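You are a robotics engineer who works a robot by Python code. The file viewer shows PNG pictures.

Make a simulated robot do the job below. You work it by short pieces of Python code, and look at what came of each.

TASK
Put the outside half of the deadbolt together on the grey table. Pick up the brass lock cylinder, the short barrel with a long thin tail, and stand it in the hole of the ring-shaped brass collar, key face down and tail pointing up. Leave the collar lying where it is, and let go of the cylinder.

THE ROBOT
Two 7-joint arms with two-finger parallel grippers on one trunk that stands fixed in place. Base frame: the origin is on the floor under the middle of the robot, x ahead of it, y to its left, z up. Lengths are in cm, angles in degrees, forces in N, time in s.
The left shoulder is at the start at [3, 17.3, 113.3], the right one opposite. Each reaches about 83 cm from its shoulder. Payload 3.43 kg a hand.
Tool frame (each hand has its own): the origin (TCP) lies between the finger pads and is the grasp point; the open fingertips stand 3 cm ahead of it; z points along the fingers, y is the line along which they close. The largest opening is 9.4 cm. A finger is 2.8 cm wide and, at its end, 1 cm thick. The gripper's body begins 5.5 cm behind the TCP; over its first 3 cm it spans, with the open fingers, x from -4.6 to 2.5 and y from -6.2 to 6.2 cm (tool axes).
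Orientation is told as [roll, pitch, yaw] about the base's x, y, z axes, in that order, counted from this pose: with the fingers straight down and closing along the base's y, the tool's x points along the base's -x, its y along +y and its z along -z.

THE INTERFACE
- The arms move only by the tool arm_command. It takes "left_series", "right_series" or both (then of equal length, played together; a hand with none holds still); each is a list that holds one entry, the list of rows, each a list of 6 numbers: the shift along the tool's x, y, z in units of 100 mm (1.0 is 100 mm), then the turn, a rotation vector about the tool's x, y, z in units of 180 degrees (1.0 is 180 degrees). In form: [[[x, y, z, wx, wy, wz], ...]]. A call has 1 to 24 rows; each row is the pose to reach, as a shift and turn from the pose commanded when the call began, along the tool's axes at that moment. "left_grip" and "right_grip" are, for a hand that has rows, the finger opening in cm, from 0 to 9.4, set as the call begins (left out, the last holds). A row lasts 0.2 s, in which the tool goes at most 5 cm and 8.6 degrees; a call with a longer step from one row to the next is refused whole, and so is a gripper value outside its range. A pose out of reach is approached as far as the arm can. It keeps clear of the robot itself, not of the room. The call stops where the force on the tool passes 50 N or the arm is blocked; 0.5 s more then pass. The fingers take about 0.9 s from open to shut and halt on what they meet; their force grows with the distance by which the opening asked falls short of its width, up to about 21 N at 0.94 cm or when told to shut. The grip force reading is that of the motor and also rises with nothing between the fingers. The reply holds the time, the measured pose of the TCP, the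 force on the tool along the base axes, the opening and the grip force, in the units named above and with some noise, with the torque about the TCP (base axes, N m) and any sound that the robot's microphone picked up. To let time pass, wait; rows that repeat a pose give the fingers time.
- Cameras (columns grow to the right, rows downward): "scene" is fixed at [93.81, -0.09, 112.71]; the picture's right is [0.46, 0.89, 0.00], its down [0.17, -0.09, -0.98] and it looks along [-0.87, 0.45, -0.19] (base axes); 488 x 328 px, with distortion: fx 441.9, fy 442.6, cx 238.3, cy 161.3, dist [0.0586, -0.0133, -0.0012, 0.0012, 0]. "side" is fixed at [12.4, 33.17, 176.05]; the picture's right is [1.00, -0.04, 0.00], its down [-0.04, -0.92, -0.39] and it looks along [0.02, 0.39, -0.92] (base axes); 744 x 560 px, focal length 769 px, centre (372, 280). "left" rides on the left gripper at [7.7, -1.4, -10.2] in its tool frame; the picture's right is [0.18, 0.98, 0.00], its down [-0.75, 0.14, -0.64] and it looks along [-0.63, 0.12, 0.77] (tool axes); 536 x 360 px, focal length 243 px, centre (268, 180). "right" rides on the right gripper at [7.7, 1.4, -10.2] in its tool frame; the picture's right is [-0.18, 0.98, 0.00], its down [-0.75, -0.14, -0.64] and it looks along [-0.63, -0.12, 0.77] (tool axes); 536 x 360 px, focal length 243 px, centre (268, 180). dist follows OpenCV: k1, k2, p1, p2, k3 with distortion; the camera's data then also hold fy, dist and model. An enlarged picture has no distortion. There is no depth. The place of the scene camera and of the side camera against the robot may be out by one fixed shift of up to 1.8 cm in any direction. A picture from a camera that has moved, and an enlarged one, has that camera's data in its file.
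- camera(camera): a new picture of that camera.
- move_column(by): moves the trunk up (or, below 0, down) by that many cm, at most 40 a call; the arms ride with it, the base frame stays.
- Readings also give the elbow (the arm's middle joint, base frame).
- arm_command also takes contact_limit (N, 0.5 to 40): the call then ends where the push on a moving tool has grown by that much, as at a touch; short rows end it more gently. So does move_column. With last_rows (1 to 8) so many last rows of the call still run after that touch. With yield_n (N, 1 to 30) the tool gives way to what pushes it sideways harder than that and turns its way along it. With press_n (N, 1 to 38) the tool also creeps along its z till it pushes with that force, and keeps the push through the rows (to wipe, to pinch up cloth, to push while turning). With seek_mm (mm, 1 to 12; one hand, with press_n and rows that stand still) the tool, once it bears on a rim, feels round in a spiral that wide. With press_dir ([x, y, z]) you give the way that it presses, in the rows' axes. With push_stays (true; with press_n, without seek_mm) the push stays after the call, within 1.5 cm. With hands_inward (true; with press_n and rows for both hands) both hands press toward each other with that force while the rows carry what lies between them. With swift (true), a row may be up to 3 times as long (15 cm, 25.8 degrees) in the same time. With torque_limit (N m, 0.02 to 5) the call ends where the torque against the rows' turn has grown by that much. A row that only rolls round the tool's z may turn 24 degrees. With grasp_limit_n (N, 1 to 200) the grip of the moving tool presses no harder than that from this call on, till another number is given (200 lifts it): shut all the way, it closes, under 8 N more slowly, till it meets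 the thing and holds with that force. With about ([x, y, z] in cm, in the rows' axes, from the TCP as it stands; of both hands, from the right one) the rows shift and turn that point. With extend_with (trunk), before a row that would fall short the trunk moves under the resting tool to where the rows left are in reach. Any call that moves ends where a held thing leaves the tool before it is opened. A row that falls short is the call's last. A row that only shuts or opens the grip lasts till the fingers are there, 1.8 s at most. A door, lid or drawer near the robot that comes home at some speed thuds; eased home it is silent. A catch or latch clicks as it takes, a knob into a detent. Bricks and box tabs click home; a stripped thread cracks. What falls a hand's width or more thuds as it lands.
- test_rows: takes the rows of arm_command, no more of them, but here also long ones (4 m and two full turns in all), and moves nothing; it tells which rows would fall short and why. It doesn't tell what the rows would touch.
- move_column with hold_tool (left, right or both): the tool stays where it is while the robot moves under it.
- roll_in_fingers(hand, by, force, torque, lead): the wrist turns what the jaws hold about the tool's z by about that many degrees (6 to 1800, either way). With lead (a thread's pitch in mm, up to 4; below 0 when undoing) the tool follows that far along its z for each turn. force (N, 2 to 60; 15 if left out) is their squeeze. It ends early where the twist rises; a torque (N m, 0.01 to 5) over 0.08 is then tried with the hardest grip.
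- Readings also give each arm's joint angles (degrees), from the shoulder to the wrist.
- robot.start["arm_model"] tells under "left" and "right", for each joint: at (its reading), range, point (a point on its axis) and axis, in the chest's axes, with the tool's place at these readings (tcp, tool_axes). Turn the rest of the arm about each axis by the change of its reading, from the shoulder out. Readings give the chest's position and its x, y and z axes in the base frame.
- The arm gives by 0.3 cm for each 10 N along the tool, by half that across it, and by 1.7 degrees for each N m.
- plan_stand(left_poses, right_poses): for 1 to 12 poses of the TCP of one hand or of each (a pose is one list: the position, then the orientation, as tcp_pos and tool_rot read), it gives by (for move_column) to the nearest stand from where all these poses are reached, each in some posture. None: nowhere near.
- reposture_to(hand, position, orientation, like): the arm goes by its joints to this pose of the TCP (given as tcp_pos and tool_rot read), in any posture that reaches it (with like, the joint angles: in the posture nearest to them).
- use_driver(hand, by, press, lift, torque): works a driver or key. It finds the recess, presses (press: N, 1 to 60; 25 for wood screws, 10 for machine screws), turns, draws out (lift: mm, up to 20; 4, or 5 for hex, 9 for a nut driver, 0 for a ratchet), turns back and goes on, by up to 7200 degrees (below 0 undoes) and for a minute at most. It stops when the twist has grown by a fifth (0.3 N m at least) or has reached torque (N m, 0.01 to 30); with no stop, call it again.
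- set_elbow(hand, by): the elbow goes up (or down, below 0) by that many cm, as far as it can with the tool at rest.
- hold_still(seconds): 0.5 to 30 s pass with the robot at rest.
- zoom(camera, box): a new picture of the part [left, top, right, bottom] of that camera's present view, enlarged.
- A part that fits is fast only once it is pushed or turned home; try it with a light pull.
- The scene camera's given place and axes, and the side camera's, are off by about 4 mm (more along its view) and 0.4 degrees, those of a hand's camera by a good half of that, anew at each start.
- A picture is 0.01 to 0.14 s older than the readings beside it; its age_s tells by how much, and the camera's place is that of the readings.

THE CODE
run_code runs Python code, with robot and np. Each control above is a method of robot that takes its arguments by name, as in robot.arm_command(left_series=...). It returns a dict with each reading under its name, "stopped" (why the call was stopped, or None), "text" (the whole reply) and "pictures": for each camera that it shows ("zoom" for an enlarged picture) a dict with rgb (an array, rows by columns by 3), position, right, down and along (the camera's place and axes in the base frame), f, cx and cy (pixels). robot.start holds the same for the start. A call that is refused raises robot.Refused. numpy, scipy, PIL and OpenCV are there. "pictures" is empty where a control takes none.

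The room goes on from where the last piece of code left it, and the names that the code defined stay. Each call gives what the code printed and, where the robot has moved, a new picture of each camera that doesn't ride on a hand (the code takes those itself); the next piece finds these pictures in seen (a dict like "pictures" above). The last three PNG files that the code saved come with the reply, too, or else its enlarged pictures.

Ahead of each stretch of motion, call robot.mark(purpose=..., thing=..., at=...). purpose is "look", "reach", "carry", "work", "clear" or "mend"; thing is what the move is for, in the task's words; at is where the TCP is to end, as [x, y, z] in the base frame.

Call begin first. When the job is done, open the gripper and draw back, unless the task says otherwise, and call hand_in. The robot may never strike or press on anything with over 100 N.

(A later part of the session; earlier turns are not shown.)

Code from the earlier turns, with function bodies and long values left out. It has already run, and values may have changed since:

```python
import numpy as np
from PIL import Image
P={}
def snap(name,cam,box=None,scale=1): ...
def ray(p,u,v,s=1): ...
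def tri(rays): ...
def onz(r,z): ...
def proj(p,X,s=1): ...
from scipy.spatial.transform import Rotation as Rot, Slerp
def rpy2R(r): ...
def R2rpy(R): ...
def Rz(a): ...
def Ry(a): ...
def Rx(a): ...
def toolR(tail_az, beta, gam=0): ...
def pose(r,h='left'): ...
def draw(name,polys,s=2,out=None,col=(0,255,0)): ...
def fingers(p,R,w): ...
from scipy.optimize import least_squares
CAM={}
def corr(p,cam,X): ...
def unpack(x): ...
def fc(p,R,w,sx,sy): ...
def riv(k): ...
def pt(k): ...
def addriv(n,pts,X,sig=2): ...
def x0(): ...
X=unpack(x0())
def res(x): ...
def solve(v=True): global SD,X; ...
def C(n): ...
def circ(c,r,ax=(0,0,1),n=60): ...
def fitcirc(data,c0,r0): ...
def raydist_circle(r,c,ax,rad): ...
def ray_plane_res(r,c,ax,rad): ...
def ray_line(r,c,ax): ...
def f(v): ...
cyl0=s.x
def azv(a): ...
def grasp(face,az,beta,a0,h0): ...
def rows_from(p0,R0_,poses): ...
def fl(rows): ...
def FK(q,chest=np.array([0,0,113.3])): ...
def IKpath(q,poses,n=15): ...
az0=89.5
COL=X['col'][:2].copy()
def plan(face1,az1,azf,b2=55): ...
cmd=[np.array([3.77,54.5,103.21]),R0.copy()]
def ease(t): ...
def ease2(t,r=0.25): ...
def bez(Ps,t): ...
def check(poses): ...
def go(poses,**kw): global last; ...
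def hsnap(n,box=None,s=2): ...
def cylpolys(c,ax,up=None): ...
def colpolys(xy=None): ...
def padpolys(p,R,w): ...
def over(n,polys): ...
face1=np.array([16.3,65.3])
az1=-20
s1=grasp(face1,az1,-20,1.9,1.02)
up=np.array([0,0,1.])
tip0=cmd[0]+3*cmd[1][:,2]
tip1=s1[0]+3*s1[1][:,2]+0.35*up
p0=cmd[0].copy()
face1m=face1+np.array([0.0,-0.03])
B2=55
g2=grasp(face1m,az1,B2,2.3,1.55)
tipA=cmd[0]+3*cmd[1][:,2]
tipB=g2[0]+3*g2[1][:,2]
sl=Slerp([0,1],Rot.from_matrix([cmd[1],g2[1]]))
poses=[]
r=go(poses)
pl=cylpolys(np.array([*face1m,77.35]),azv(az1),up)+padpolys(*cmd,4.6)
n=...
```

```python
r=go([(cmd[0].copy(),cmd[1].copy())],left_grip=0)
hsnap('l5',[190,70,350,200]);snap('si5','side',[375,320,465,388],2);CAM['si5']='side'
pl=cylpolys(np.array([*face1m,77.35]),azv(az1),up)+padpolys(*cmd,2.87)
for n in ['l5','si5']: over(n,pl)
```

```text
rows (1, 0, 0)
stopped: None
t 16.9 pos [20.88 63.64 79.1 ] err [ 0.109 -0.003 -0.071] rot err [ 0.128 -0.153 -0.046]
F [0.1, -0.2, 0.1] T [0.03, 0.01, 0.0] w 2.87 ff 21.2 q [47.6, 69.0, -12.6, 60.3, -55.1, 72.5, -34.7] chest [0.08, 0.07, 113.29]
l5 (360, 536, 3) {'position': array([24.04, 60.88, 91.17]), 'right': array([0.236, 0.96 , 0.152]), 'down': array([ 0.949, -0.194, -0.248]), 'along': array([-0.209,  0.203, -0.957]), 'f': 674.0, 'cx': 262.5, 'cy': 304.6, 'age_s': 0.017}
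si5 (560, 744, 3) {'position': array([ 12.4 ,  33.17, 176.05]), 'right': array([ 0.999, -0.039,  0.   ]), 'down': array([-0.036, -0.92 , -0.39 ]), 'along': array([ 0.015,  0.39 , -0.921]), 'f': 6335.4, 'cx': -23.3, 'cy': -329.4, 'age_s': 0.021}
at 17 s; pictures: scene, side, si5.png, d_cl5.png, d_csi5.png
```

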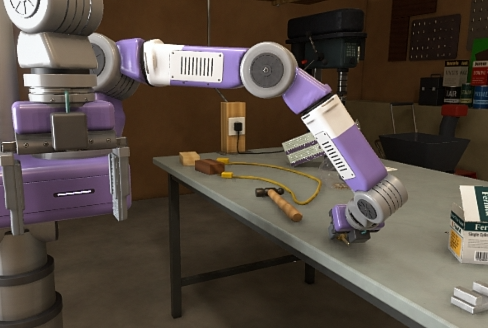

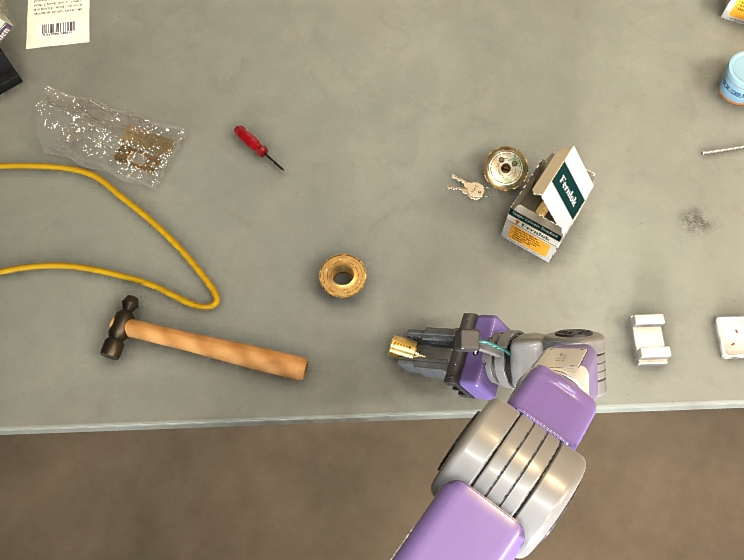

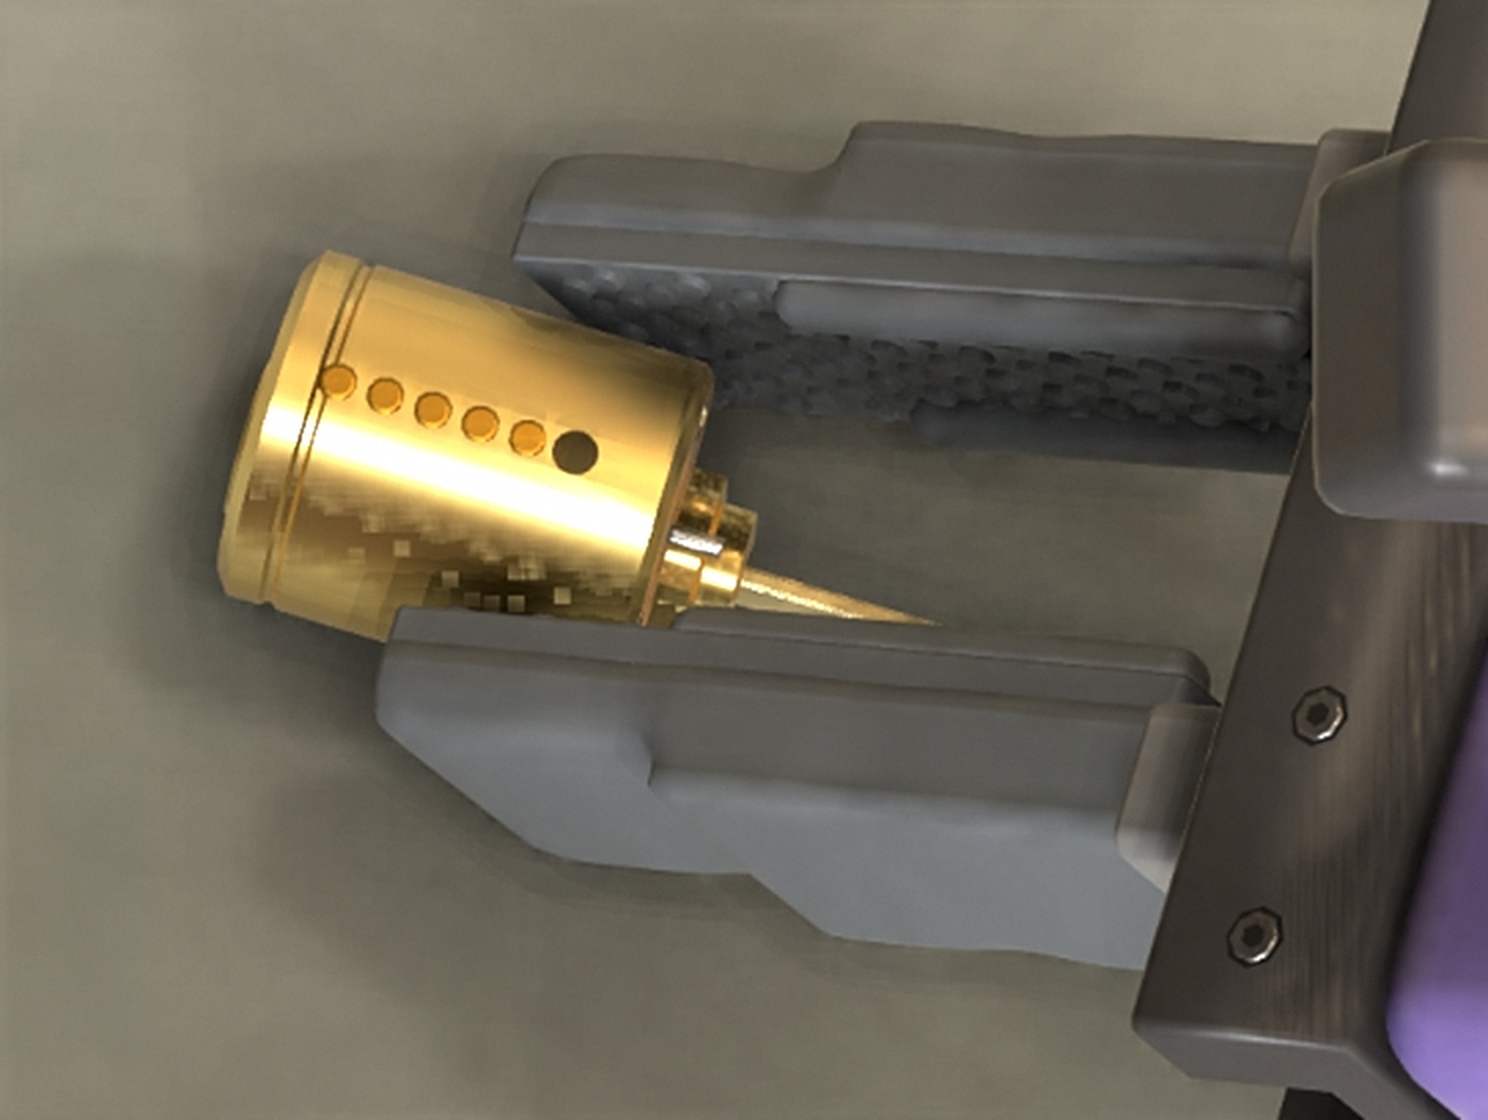

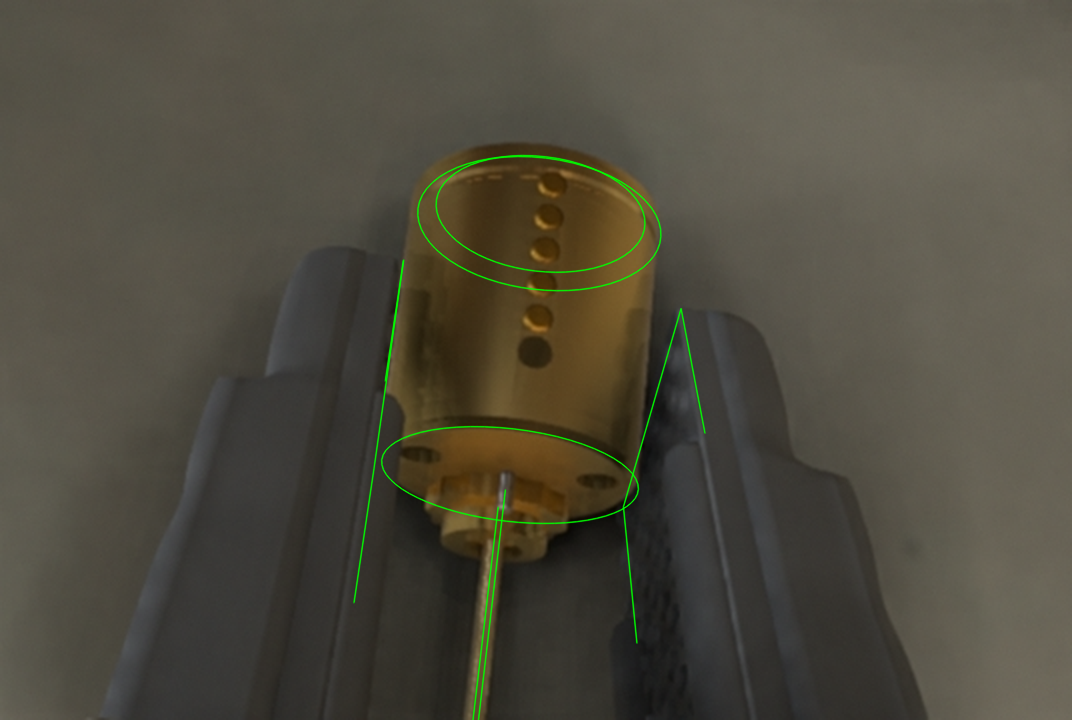

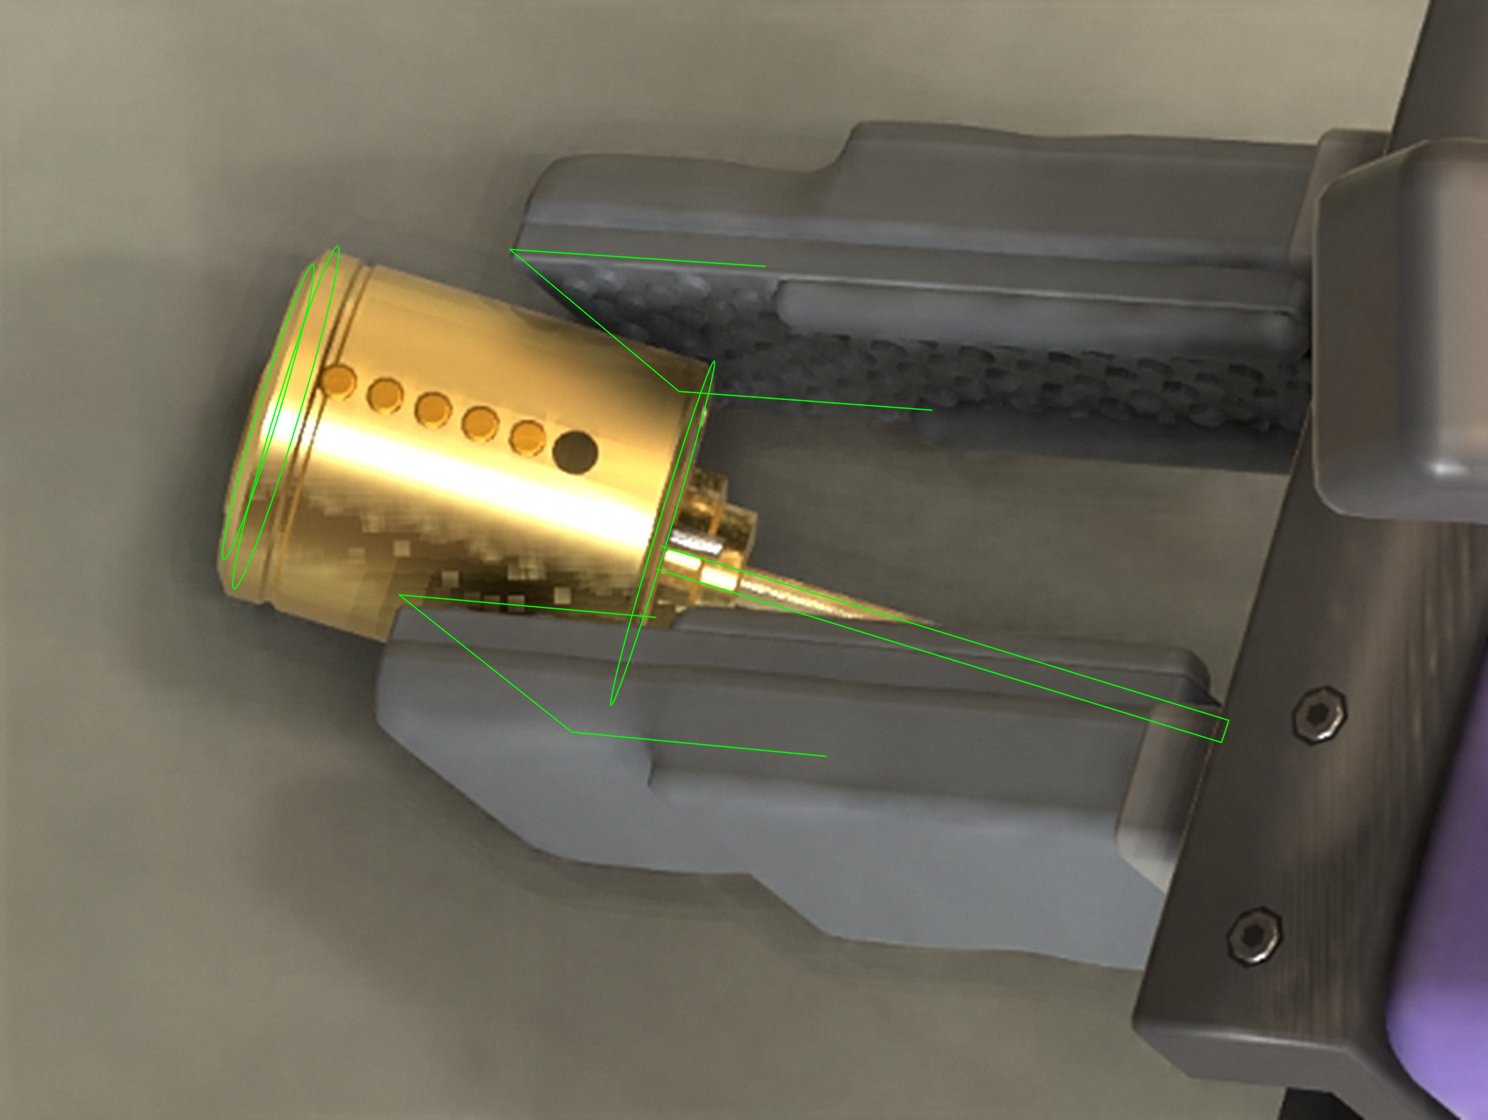

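```python
faceT=cmd[1].T@(np.array([*face1m,77.35])+azv(az1)*-0.03-cmd[0]); axT=cmd[1].T@azv(az1); upT=cmd[1].T@up
print(faceT,axT,upT)
AZF=35
Rf=toolR(AZF,B2-90); print(Rf@axT)
fH=np.array([*COL,79.9])
f0=cmd[0]+cmd[1]@faceT
gripT=faceT+axT*2.8
c0=cmd[0]+cmd[1]@gripT; c1=fH+2.8*up
n=23;poses=[]
for i in range(1,n+1):
    u=i/n;t=float(ease2(u,0.2));tr=float(ease2(np.clip((u-0.06)/0.84,0,1),0.22))
    R=toolR(az1+(AZF-az1)*tr,B2-90*tr)
    c=bez([c0,c0+6*up,c1+2.5*up,c1],t)
    poses.append((c-R@gripT,R))
for p,R in poses:
    fc_=p+R@faceT; low=circ(fc_,1.45,R@axT)[:,2].min()
    print(np.round(fc_,1),round(low,1),round(np.linalg.norm(fc_[:2]-COL),1),end=' | ')
print(check(poses),robot.test_rows(left_series=fl(rows_from(*cmd,poses)))['text'])
robot.mark(purpose='carry',thing='brass lock cylinder',at=[float(v) for v in poses[-1][0]-3*up])
r=go(poses)
hsnap('l6',[190,70,350,200]);snap('si6','side',[298,232,388,300],2);CAM['si6']='side'
snap('sc6','scene',[320,175,390,235],2);CAM['sc6']='scene'
pl=cylpolys(cmd[0]+cmd[1]@faceT,cmd[1]@axT,cmd[1]@upT)+padpolys(*cmd,2.87)+colpolys()
for n in ['l6','si6','sc6']: over(n,pl)
```

```text
[ 1.255 -0.     4.966] [-0.574  0.    -0.819] [ 0.819  0.    -0.574]
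[-0. -0.  1.]
[16.3 65.3 77.5] 76.0 11.7 | [16.3 65.3 77.8] 76.3 11.7 | [16.2 65.3 78.2] 76.7 11.6 | [16.  65.4 78.7] 77.3 11.4 | [15.7 65.6 79.3] 77.8 11.1 | [15.3 66.  79.7] 78.3 10.6 | [14.9 66.4 80.1] 78.8 10.0 | [14.4 67.  80.5] 79.2 9.3 | [13.9 67.6 80.7] 79.5 8.5 | [13.4 68.3 80.9] 79.8 7.6 | [12.9 69.1 81.1] 80.1 6.7 | [12.4 69.9 81.2] 80.3 5.8 | [12.  70.7 81.2] 80.4 4.9 | [11.5 71.5 81.2] 80.6 3.9 | [11.2 72.3 81.2] 80.6 3.1 | [10.9 73.1 81.1] 80.7 2.2 | [10.6 73.8 80.9] 80.7 1.5 | [10.4 74.4 80.7] 80.6 0.8 | [10.3 74.9 80.5] 80.4 0.4 | [10.2 75.1 80.3] 80.3 0.1 | [10.1 75.2 80.1] 80.1 0.0 | [10.1 75.2 79.9] 79.9 0.0 | [10.1 75.2 79.9] 79.9 0.0 | (23, np.float64(1.39), np.float64(7.0)) every row is in reach
rows (23, np.float64(1.39), np.float64(7.0))
stopped: None
t 21.7 pos [ 8.68 74.25 84.64] err [ 0.047  0.093 -0.047] rot err [-0.067 -0.047  0.143]
F [0.2, -0.3, -1.3] T [-0.01, 0.02, 0.04] w 2.87 ff 20.9 q [120.7, 52.9, 44.3, 81.4, 5.0, 19.2, -76.0] chest [-0.06, -0.06, 113.52]
l6 (360, 536, 3) {'position': array([-0.4 , 66.  , 88.52]), 'right': array([-0.689,  0.717, -0.109]), 'down': array([0.118, 0.259, 0.959]), 'along': array([ 0.716,  0.647, -0.263]), 'f': 674.0, 'cx': 262.5, 'cy': 304.6, 'age_s': 0.021}
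si6 (560, 744, 3) {'position': array([ 12.4 ,  33.17, 176.05]), 'right': array([ 0.999, -0.039,  0.   ]), 'down': array([-0.036, -0.92 , -0.39 ]), 'along': array([ 0.015,  0.39 , -0.921]), 'f': 6335.4, 'cx': 610.8, 'cy': 395.3, 'age_s': 0.025}
sc6 (327, 488, 3) {'position': array([ 93.81,  -0.09, 112.71]), 'right': array([0.459, 0.888, 0.   ]), 'down': array([ 0.168, -0.087, -0.982]), 'along': array([-0.873,  0.451, -0.189]), 'f': 2420.9, 'cx': -391.3, 'cy': -74.7, 'age_s': 0.016}
at 22 s; pictures: scene, side, d_cl6.png, d_csi6.png, d_csc6.png
```

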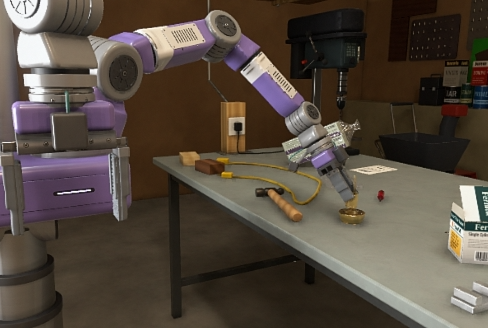

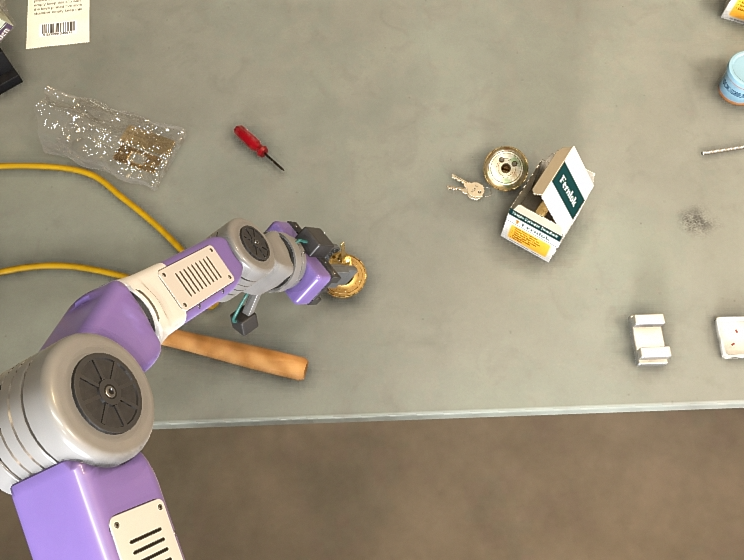

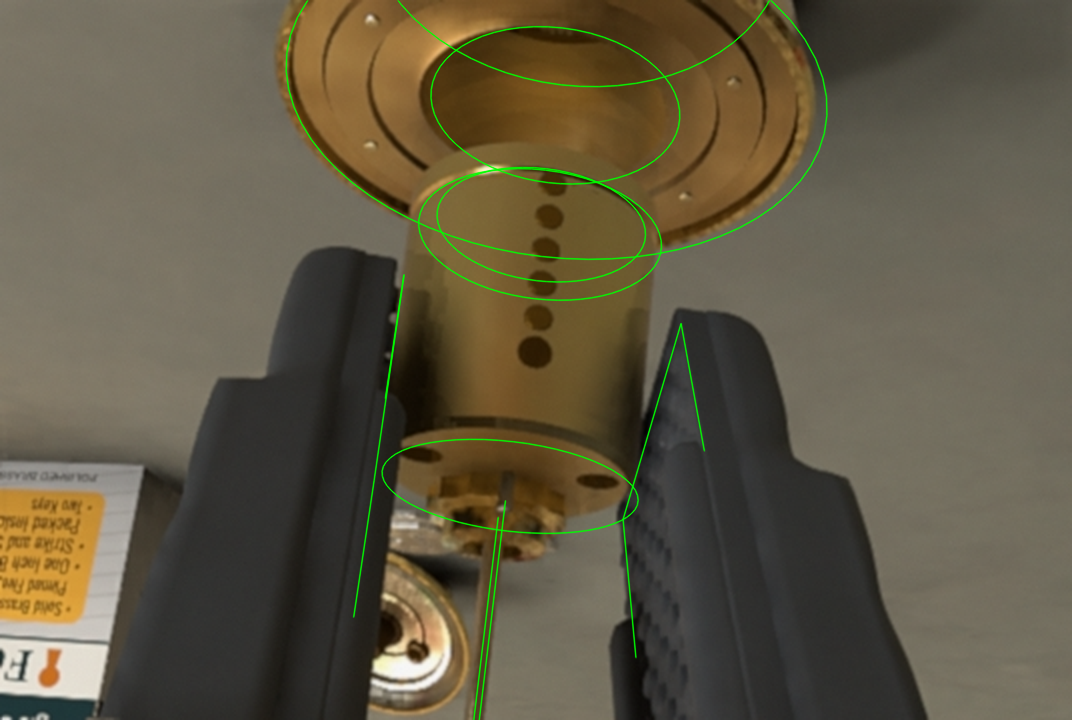

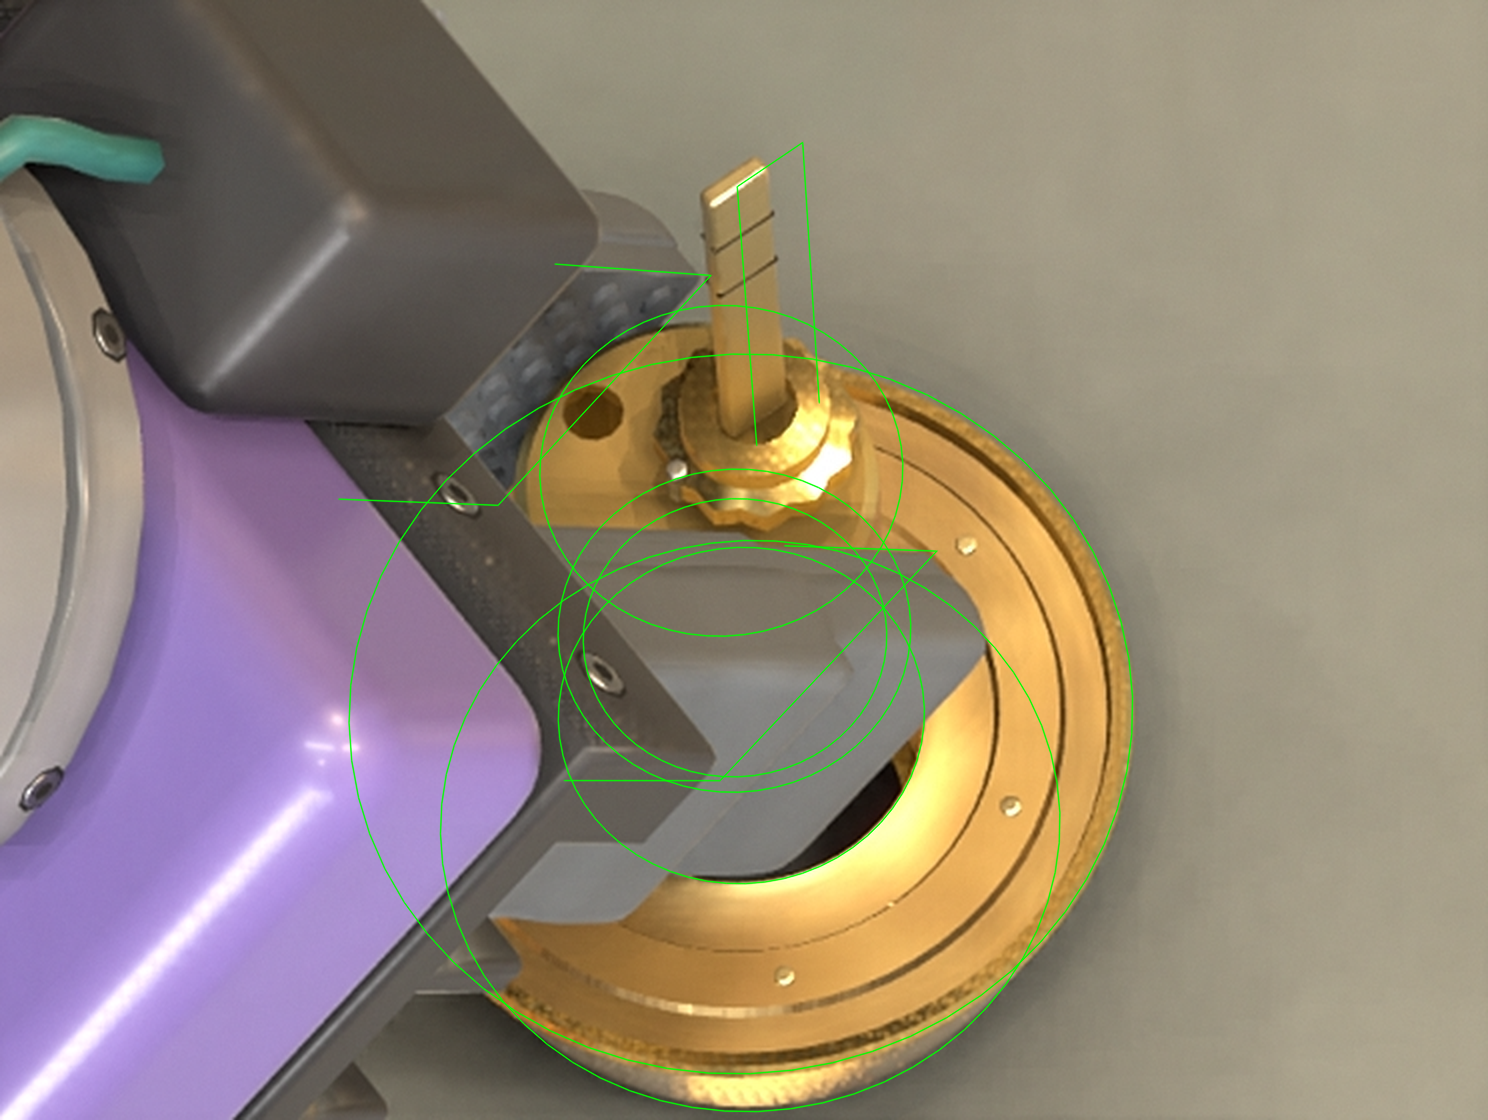

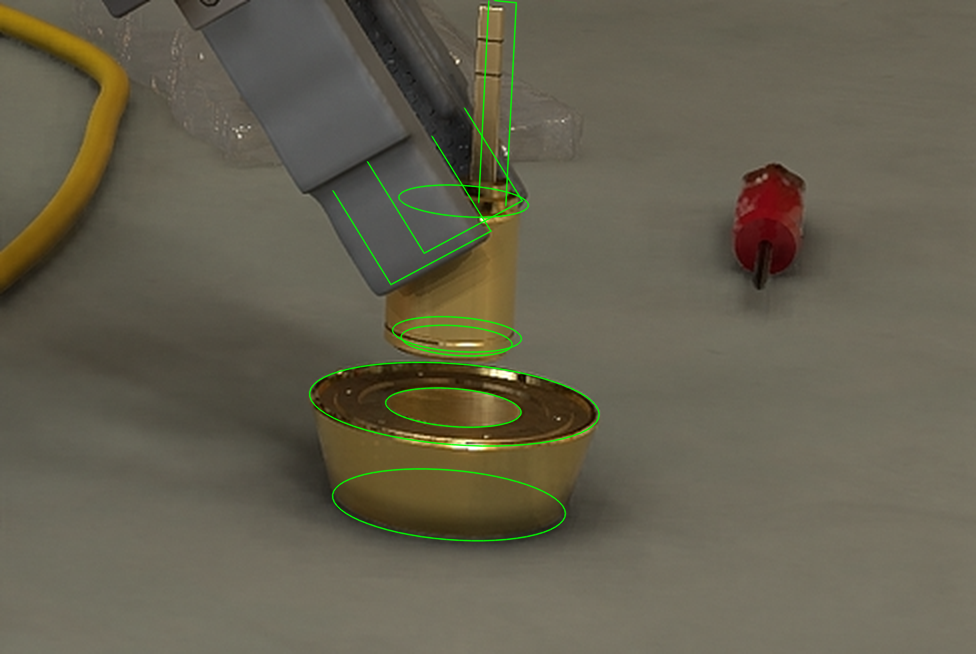

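```python
snap('sc6b','scene',[328,190,378,224],2);CAM['sc6b']='scene'
hsnap('l6b',[190,35,350,160])
snap('sc6c','scene',[330,172,375,206],2);CAM['sc6c']='scene'
```

```text
sc6b (327, 488, 3) {'position': array([ 93.81,  -0.09, 112.71]), 'right': array([0.459, 0.888, 0.   ]), 'down': array([ 0.168, -0.087, -0.982]), 'along': array([-0.873,  0.451, -0.189]), 'f': 4273.2, 'cx': -859.1, 'cy': -276.0, 'age_s': 0.016}
l6b (360, 536, 3) {'position': array([-0.4 , 66.  , 88.52]), 'right': array([-0.689,  0.717, -0.109]), 'down': array([0.118, 0.259, 0.959]), 'along': array([ 0.716,  0.647, -0.263]), 'f': 700.9, 'cx': 262.2, 'cy': 417.6, 'age_s': 0.021}
sc6c (327, 488, 3) {'position': array([ 93.81,  -0.09, 112.71]), 'right': array([0.459, 0.888, 0.   ]), 'down': array([ 0.168, -0.087, -0.982]), 'along': array([-0.873,  0.451, -0.189]), 'f': 4273.2, 'cx': -854.3, 'cy': -103.2, 'age_s': 0.016}
at 22 s; pictures: sc6b.png, l6b.png, sc6c.png
```

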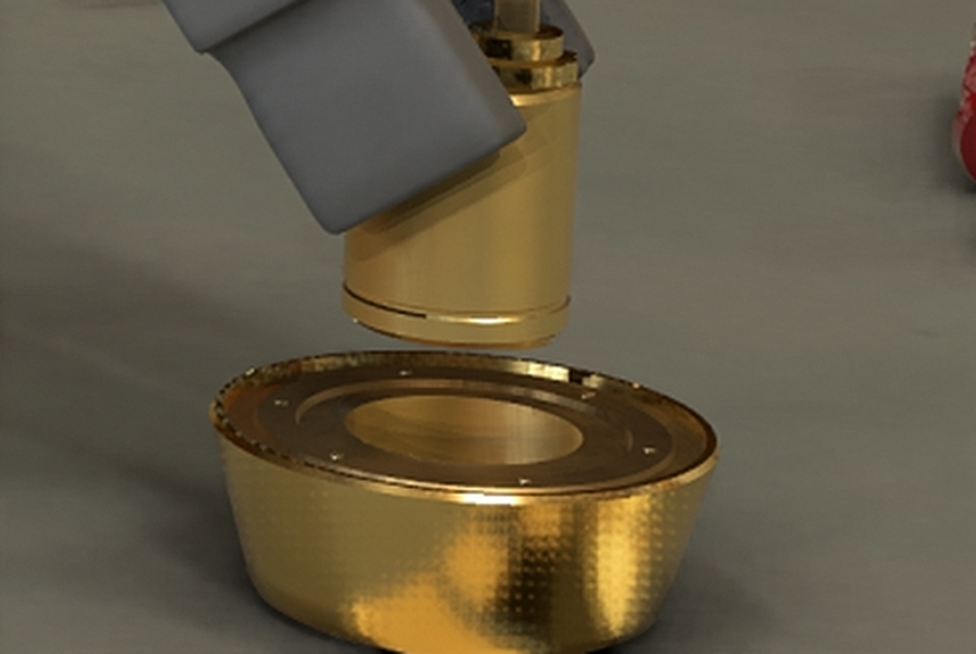

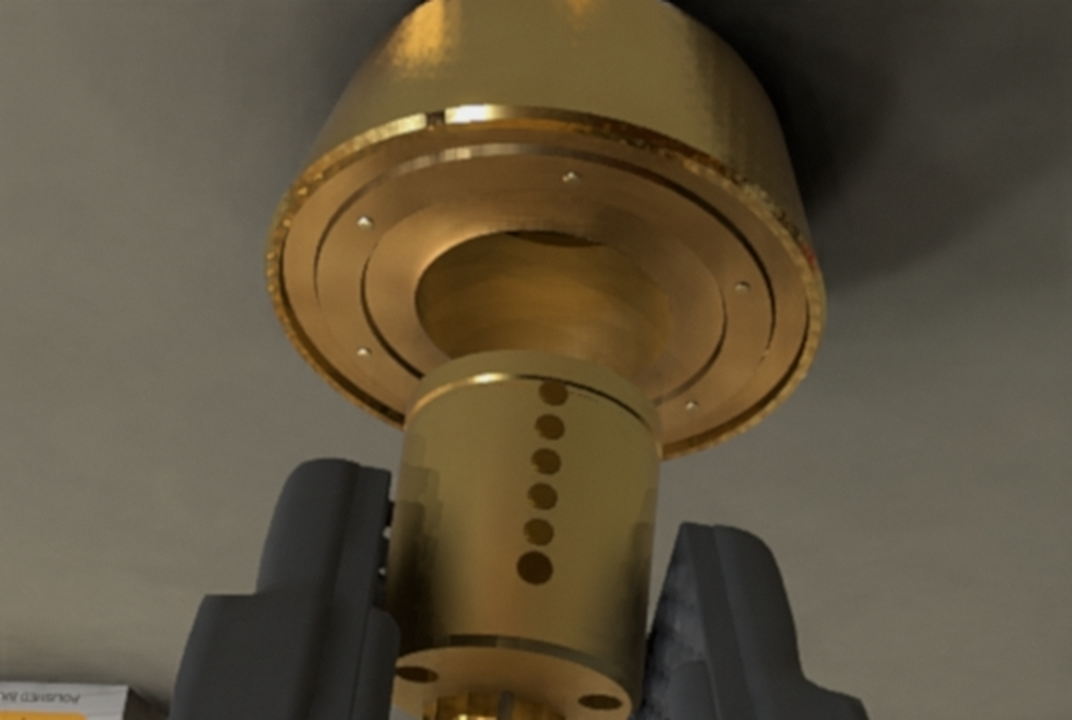

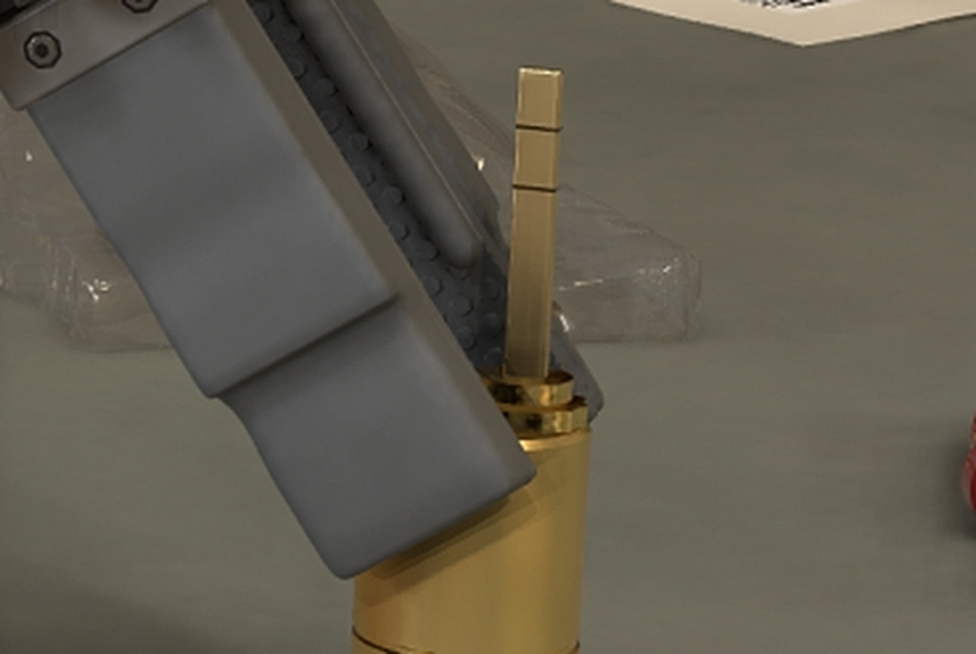

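```python
def local_cam(n,pts):
    # refine the hand camera of picture n against the collar's rivets
    q=C(n); B=np.stack([q['right'],q['down'],q['along']],1)
    pr=np.array([proj(q,riv(k)(X),2) for k in range(6)]); ks=[int(np.argmin(np.linalg.norm(pr-uv,axis=1))) for uv in pts]
    def mk(v):
        w=dict(q); w['position']=q['position']+v[:3]; B2=Rot.from_rotvec(np.radians(v[3:])).as_matrix()@B; w['right'],w['down'],w['along']=B2.T; return w
    def f(v): return np.r_[v/[.2,.2,.2,.3,.3,.3],np.concatenate([(proj(mk(v),riv(k)(X),2)-uv)/1.5 for k,uv in zip(ks,pts)])]
    s=least_squares(f,np.zeros(6)); print('cam',s.x,np.abs(s.fun).max()); return mk(s.x)
L6=local_cam('l6b',[(571,177),(364,222),(363,352),(742,287),(691,406)])
cams={'l6b':L6,'sc6b':C('sc6b'),'sc6c':C('sc6c'),'si6':C('si6')}
# cylinder-frame features from the first pictures
a0v=azv(cyl0[3]); F0=np.stack([a0v,up,np.cross(a0v,up)],1)
feat={k:F0.T@(X[k]-cyl0[:3]) for k in ['pin1','hole','tip']}; print(feat)
tipc=np.array([8.1,-0.65,feat['tip'][2]])
Fn=np.stack([cmd[1]@axT,cmd[1]@upT,np.cross(cmd[1]@axT,cmd[1]@upT)],1); fn=cmd[0]+cmd[1]@faceT
sil=[('sc6b',[(343,270),(573,230),(580,100)]),('l6b',[(400,450),(391,540),(659,480),(649,620)])]
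def mkc(v): return fn+v[:3],Rot.from_rotvec(np.radians(v[3:6])).as_matrix()@Fn
def f(v):
    c,F=mkc(v);ax=F[:,0];o=[]
    for n,ps in sil: o+=[(ray_line(ray(cams[n],*uv,2),c,ax)-v[6])/0.015 for uv in ps]
    o+=[ray_plane_res(ray(cams['si6'],*uv,2),c+ax*3.33,ax,v[6])/0.02 for uv in [(516,480),(880,495),(690,324),(580,375)]]
    o+=[ray_plane_res(ray(cams['sc6b'],*uv,2),c+ax*0.15,ax,v[6])/0.04 for uv in [(470,342)]]
    for n,pt_,uv,sg in [('l6b',feat['pin1'],(552,393),3),('l6b',feat['hole'],(535,567),3),('si6',tipc,(734,180),4),('sc6c',tipc,(541,70),3)]:
        o+=list((proj(cams[n],c+F@pt_,2)-uv)/sg)
    o.append((v[6]-1.445)/0.02)
    return o
s=least_squares(f,[0,0,0,0,0,0,1.445]);print(s.x,np.round(s.fun,1)); cN,FN=mkc(s.x)
print('face',cN,'axis',FN[:,0],'offset to collar',cN[:2]-COL,'sd',np.sqrt(np.diag(np.linalg.inv(s.jac.T@s.jac))))
pl=cylpolys(cN,FN[:,0],FN[:,1])+colpolys()[:2]
for n in ['l6b','sc6b','si6']: P['c'+n]=cams[n]; draw('c'+n,pl)
print('finger corner',tri([ray(cams['l6b'],684,523,2),ray(cams['l6b'],684,523,2)][:1]+[ray(cams['sc6b'],336,235,2)]))
```

```text
cam [-0.052  0.156 -0.046  0.01   0.029  0.032] 0.7824528710532049
{'pin1': array([0.594, 1.404, 0.018]), 'hole': array([2.582, 1.412, 0.007]), 'tip': array([ 8.085, -0.356, -0.058])}
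[-0.189 -0.063 -0.217 -0.054 -0.363 -0.67   1.444] [ 0.6 -0.3  0.3  0.9 -1.9  0.   1.5 -0.1  1.2  0.4 -3.1 -1.1  0.2 -0.5
 -0.2  0.2  0.2  0.1  0.7  0.6 -0.1]
face [ 9.936 75.139 79.683] axis [-0.006  0.001  1.   ] offset to collar [-0.189 -0.063] sd [0.012 0.011 0.018 0.251 0.224 0.898 0.005]
finger corner (array([ 7.869, 75.254, 80.931]), [0.63, 0.63])
at 22 s; pictures: d_cl6b.png, d_csc6b.png, d_csi6.png
```

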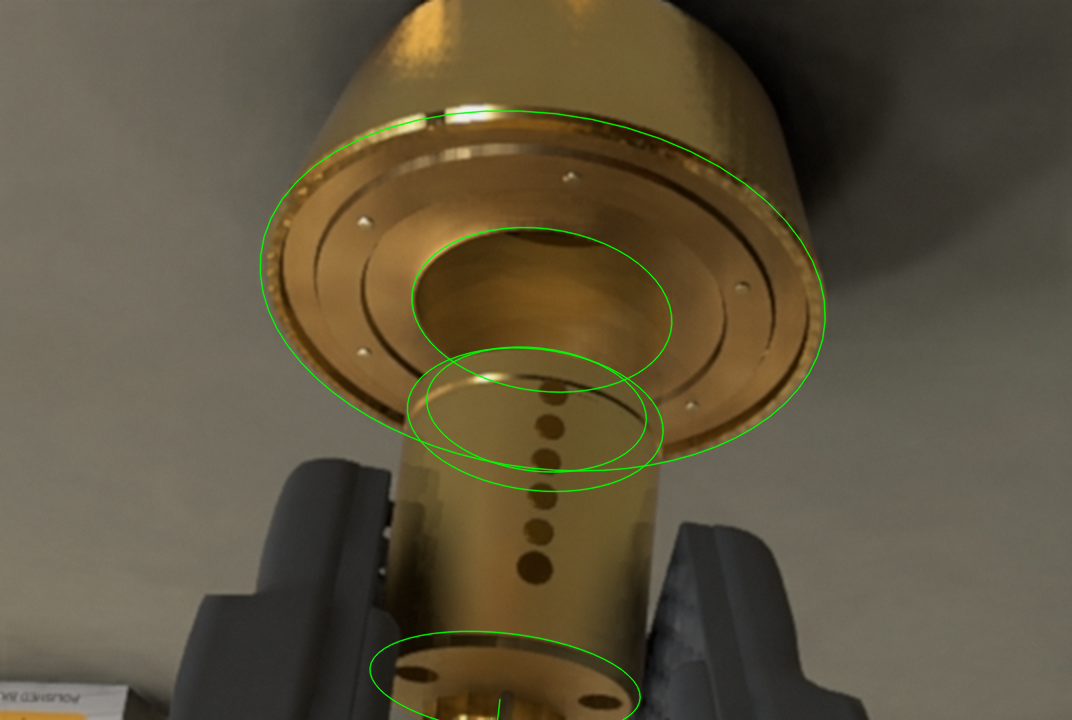

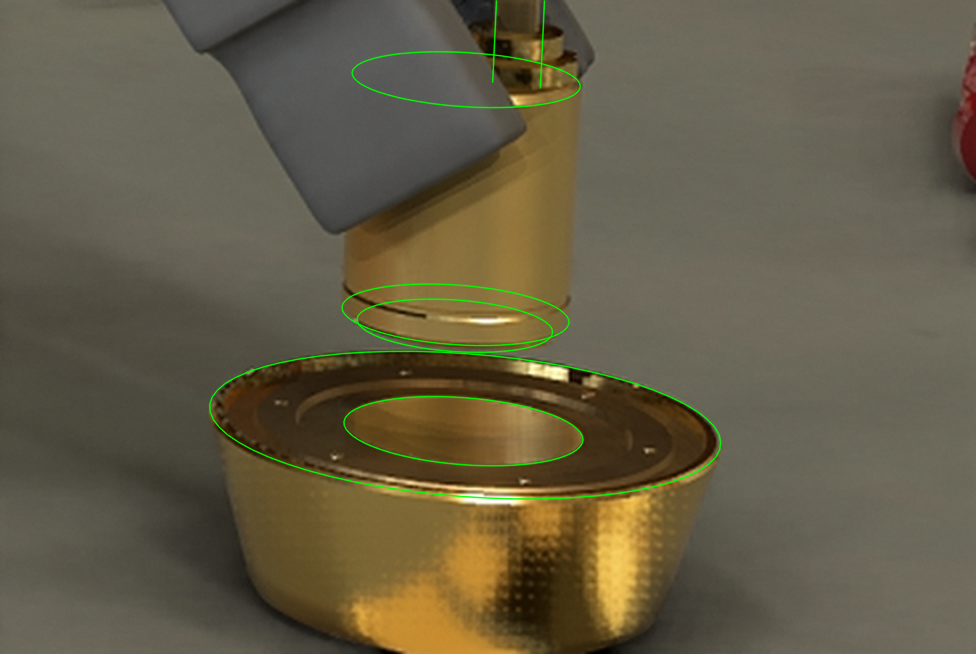

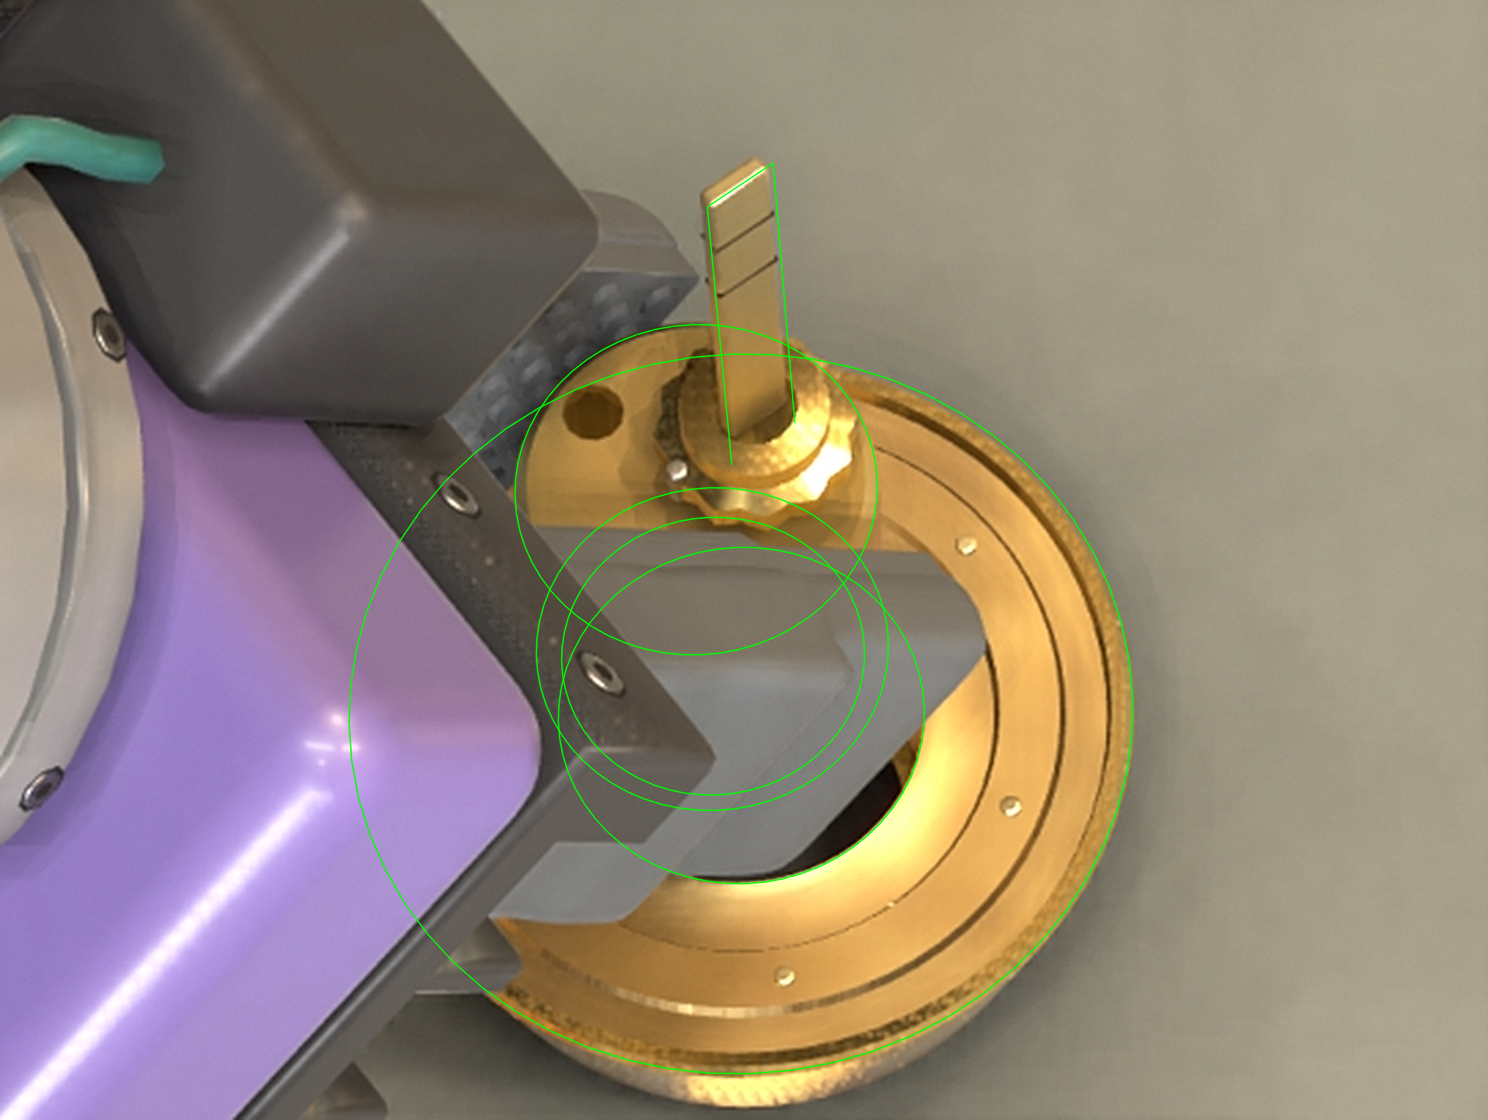

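```python
p0=cmd[0].copy();Rk=cmd[1].copy()
dxy=np.array([0.19,0.06,0])
cH=cN.copy()
poses=[(p0+dxy*a-up*z,Rk) for a,z in [(0.5,0.25),(0.9,0.65),(1,0.95),(1,1.05)]]
r=go(poses)
snap('sc7','scene',[328,190,378,224],2);CAM['sc7']='scene'
hsnap('l7',[190,35,350,160]);snap('si7','side',[298,232,388,300],2);CAM['si7']='side'
cE=cN+dxy-1.05*up
pl=cylpolys(cE,FN[:,0],FN[:,1])+colpolys()[:1]
over('sc7',pl);over('si7',pl)
Image.open('l7.png').save('l7b.png')
```

```text
rows (4, np.float64(0.41), 0)
stopped: None
t 22.7 pos [ 8.84 74.35 83.62] err [ 0.017  0.133 -0.017] rot err [-0.134 -0.094  0.085]
F [-0.6, -0.2, -1.2] T [-0.02, 0.02, -0.01] w 2.87 ff 21.1 q [119.8, 54.5, 43.8, 80.1, 4.6, 18.8, -76.2] chest [-0.06, -0.04, 113.52]
sc7 (327, 488, 3) {'position': array([ 93.81,  -0.09, 112.71]), 'right': array([0.459, 0.888, 0.   ]), 'down': array([ 0.168, -0.087, -0.982]), 'along': array([-0.873,  0.451, -0.189]), 'f': 4273.2, 'cx': -859.1, 'cy': -276.0, 'age_s': 0.017}
l7 (360, 536, 3) {'position': array([-0.25, 66.16, 87.33]), 'right': array([-0.688,  0.718, -0.107]), 'down': array([0.121, 0.259, 0.958]), 'along': array([ 0.716,  0.646, -0.265]), 'f': 700.9, 'cx': 262.2, 'cy': 417.6, 'age_s': 0.022}
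si7 (560, 744, 3) {'position': array([ 12.4 ,  33.17, 176.05]), 'right': array([ 0.999, -0.039,  0.   ]), 'down': array([-0.036, -0.92 , -0.39 ]), 'along': array([ 0.015,  0.39 , -0.921]), 'f': 6335.4, 'cx': 610.8, 'cy': 395.3, 'age_s': 0.026}
at 23 s; pictures: scene, side, d_csc7.png, d_csi7.png, l7b.png
```

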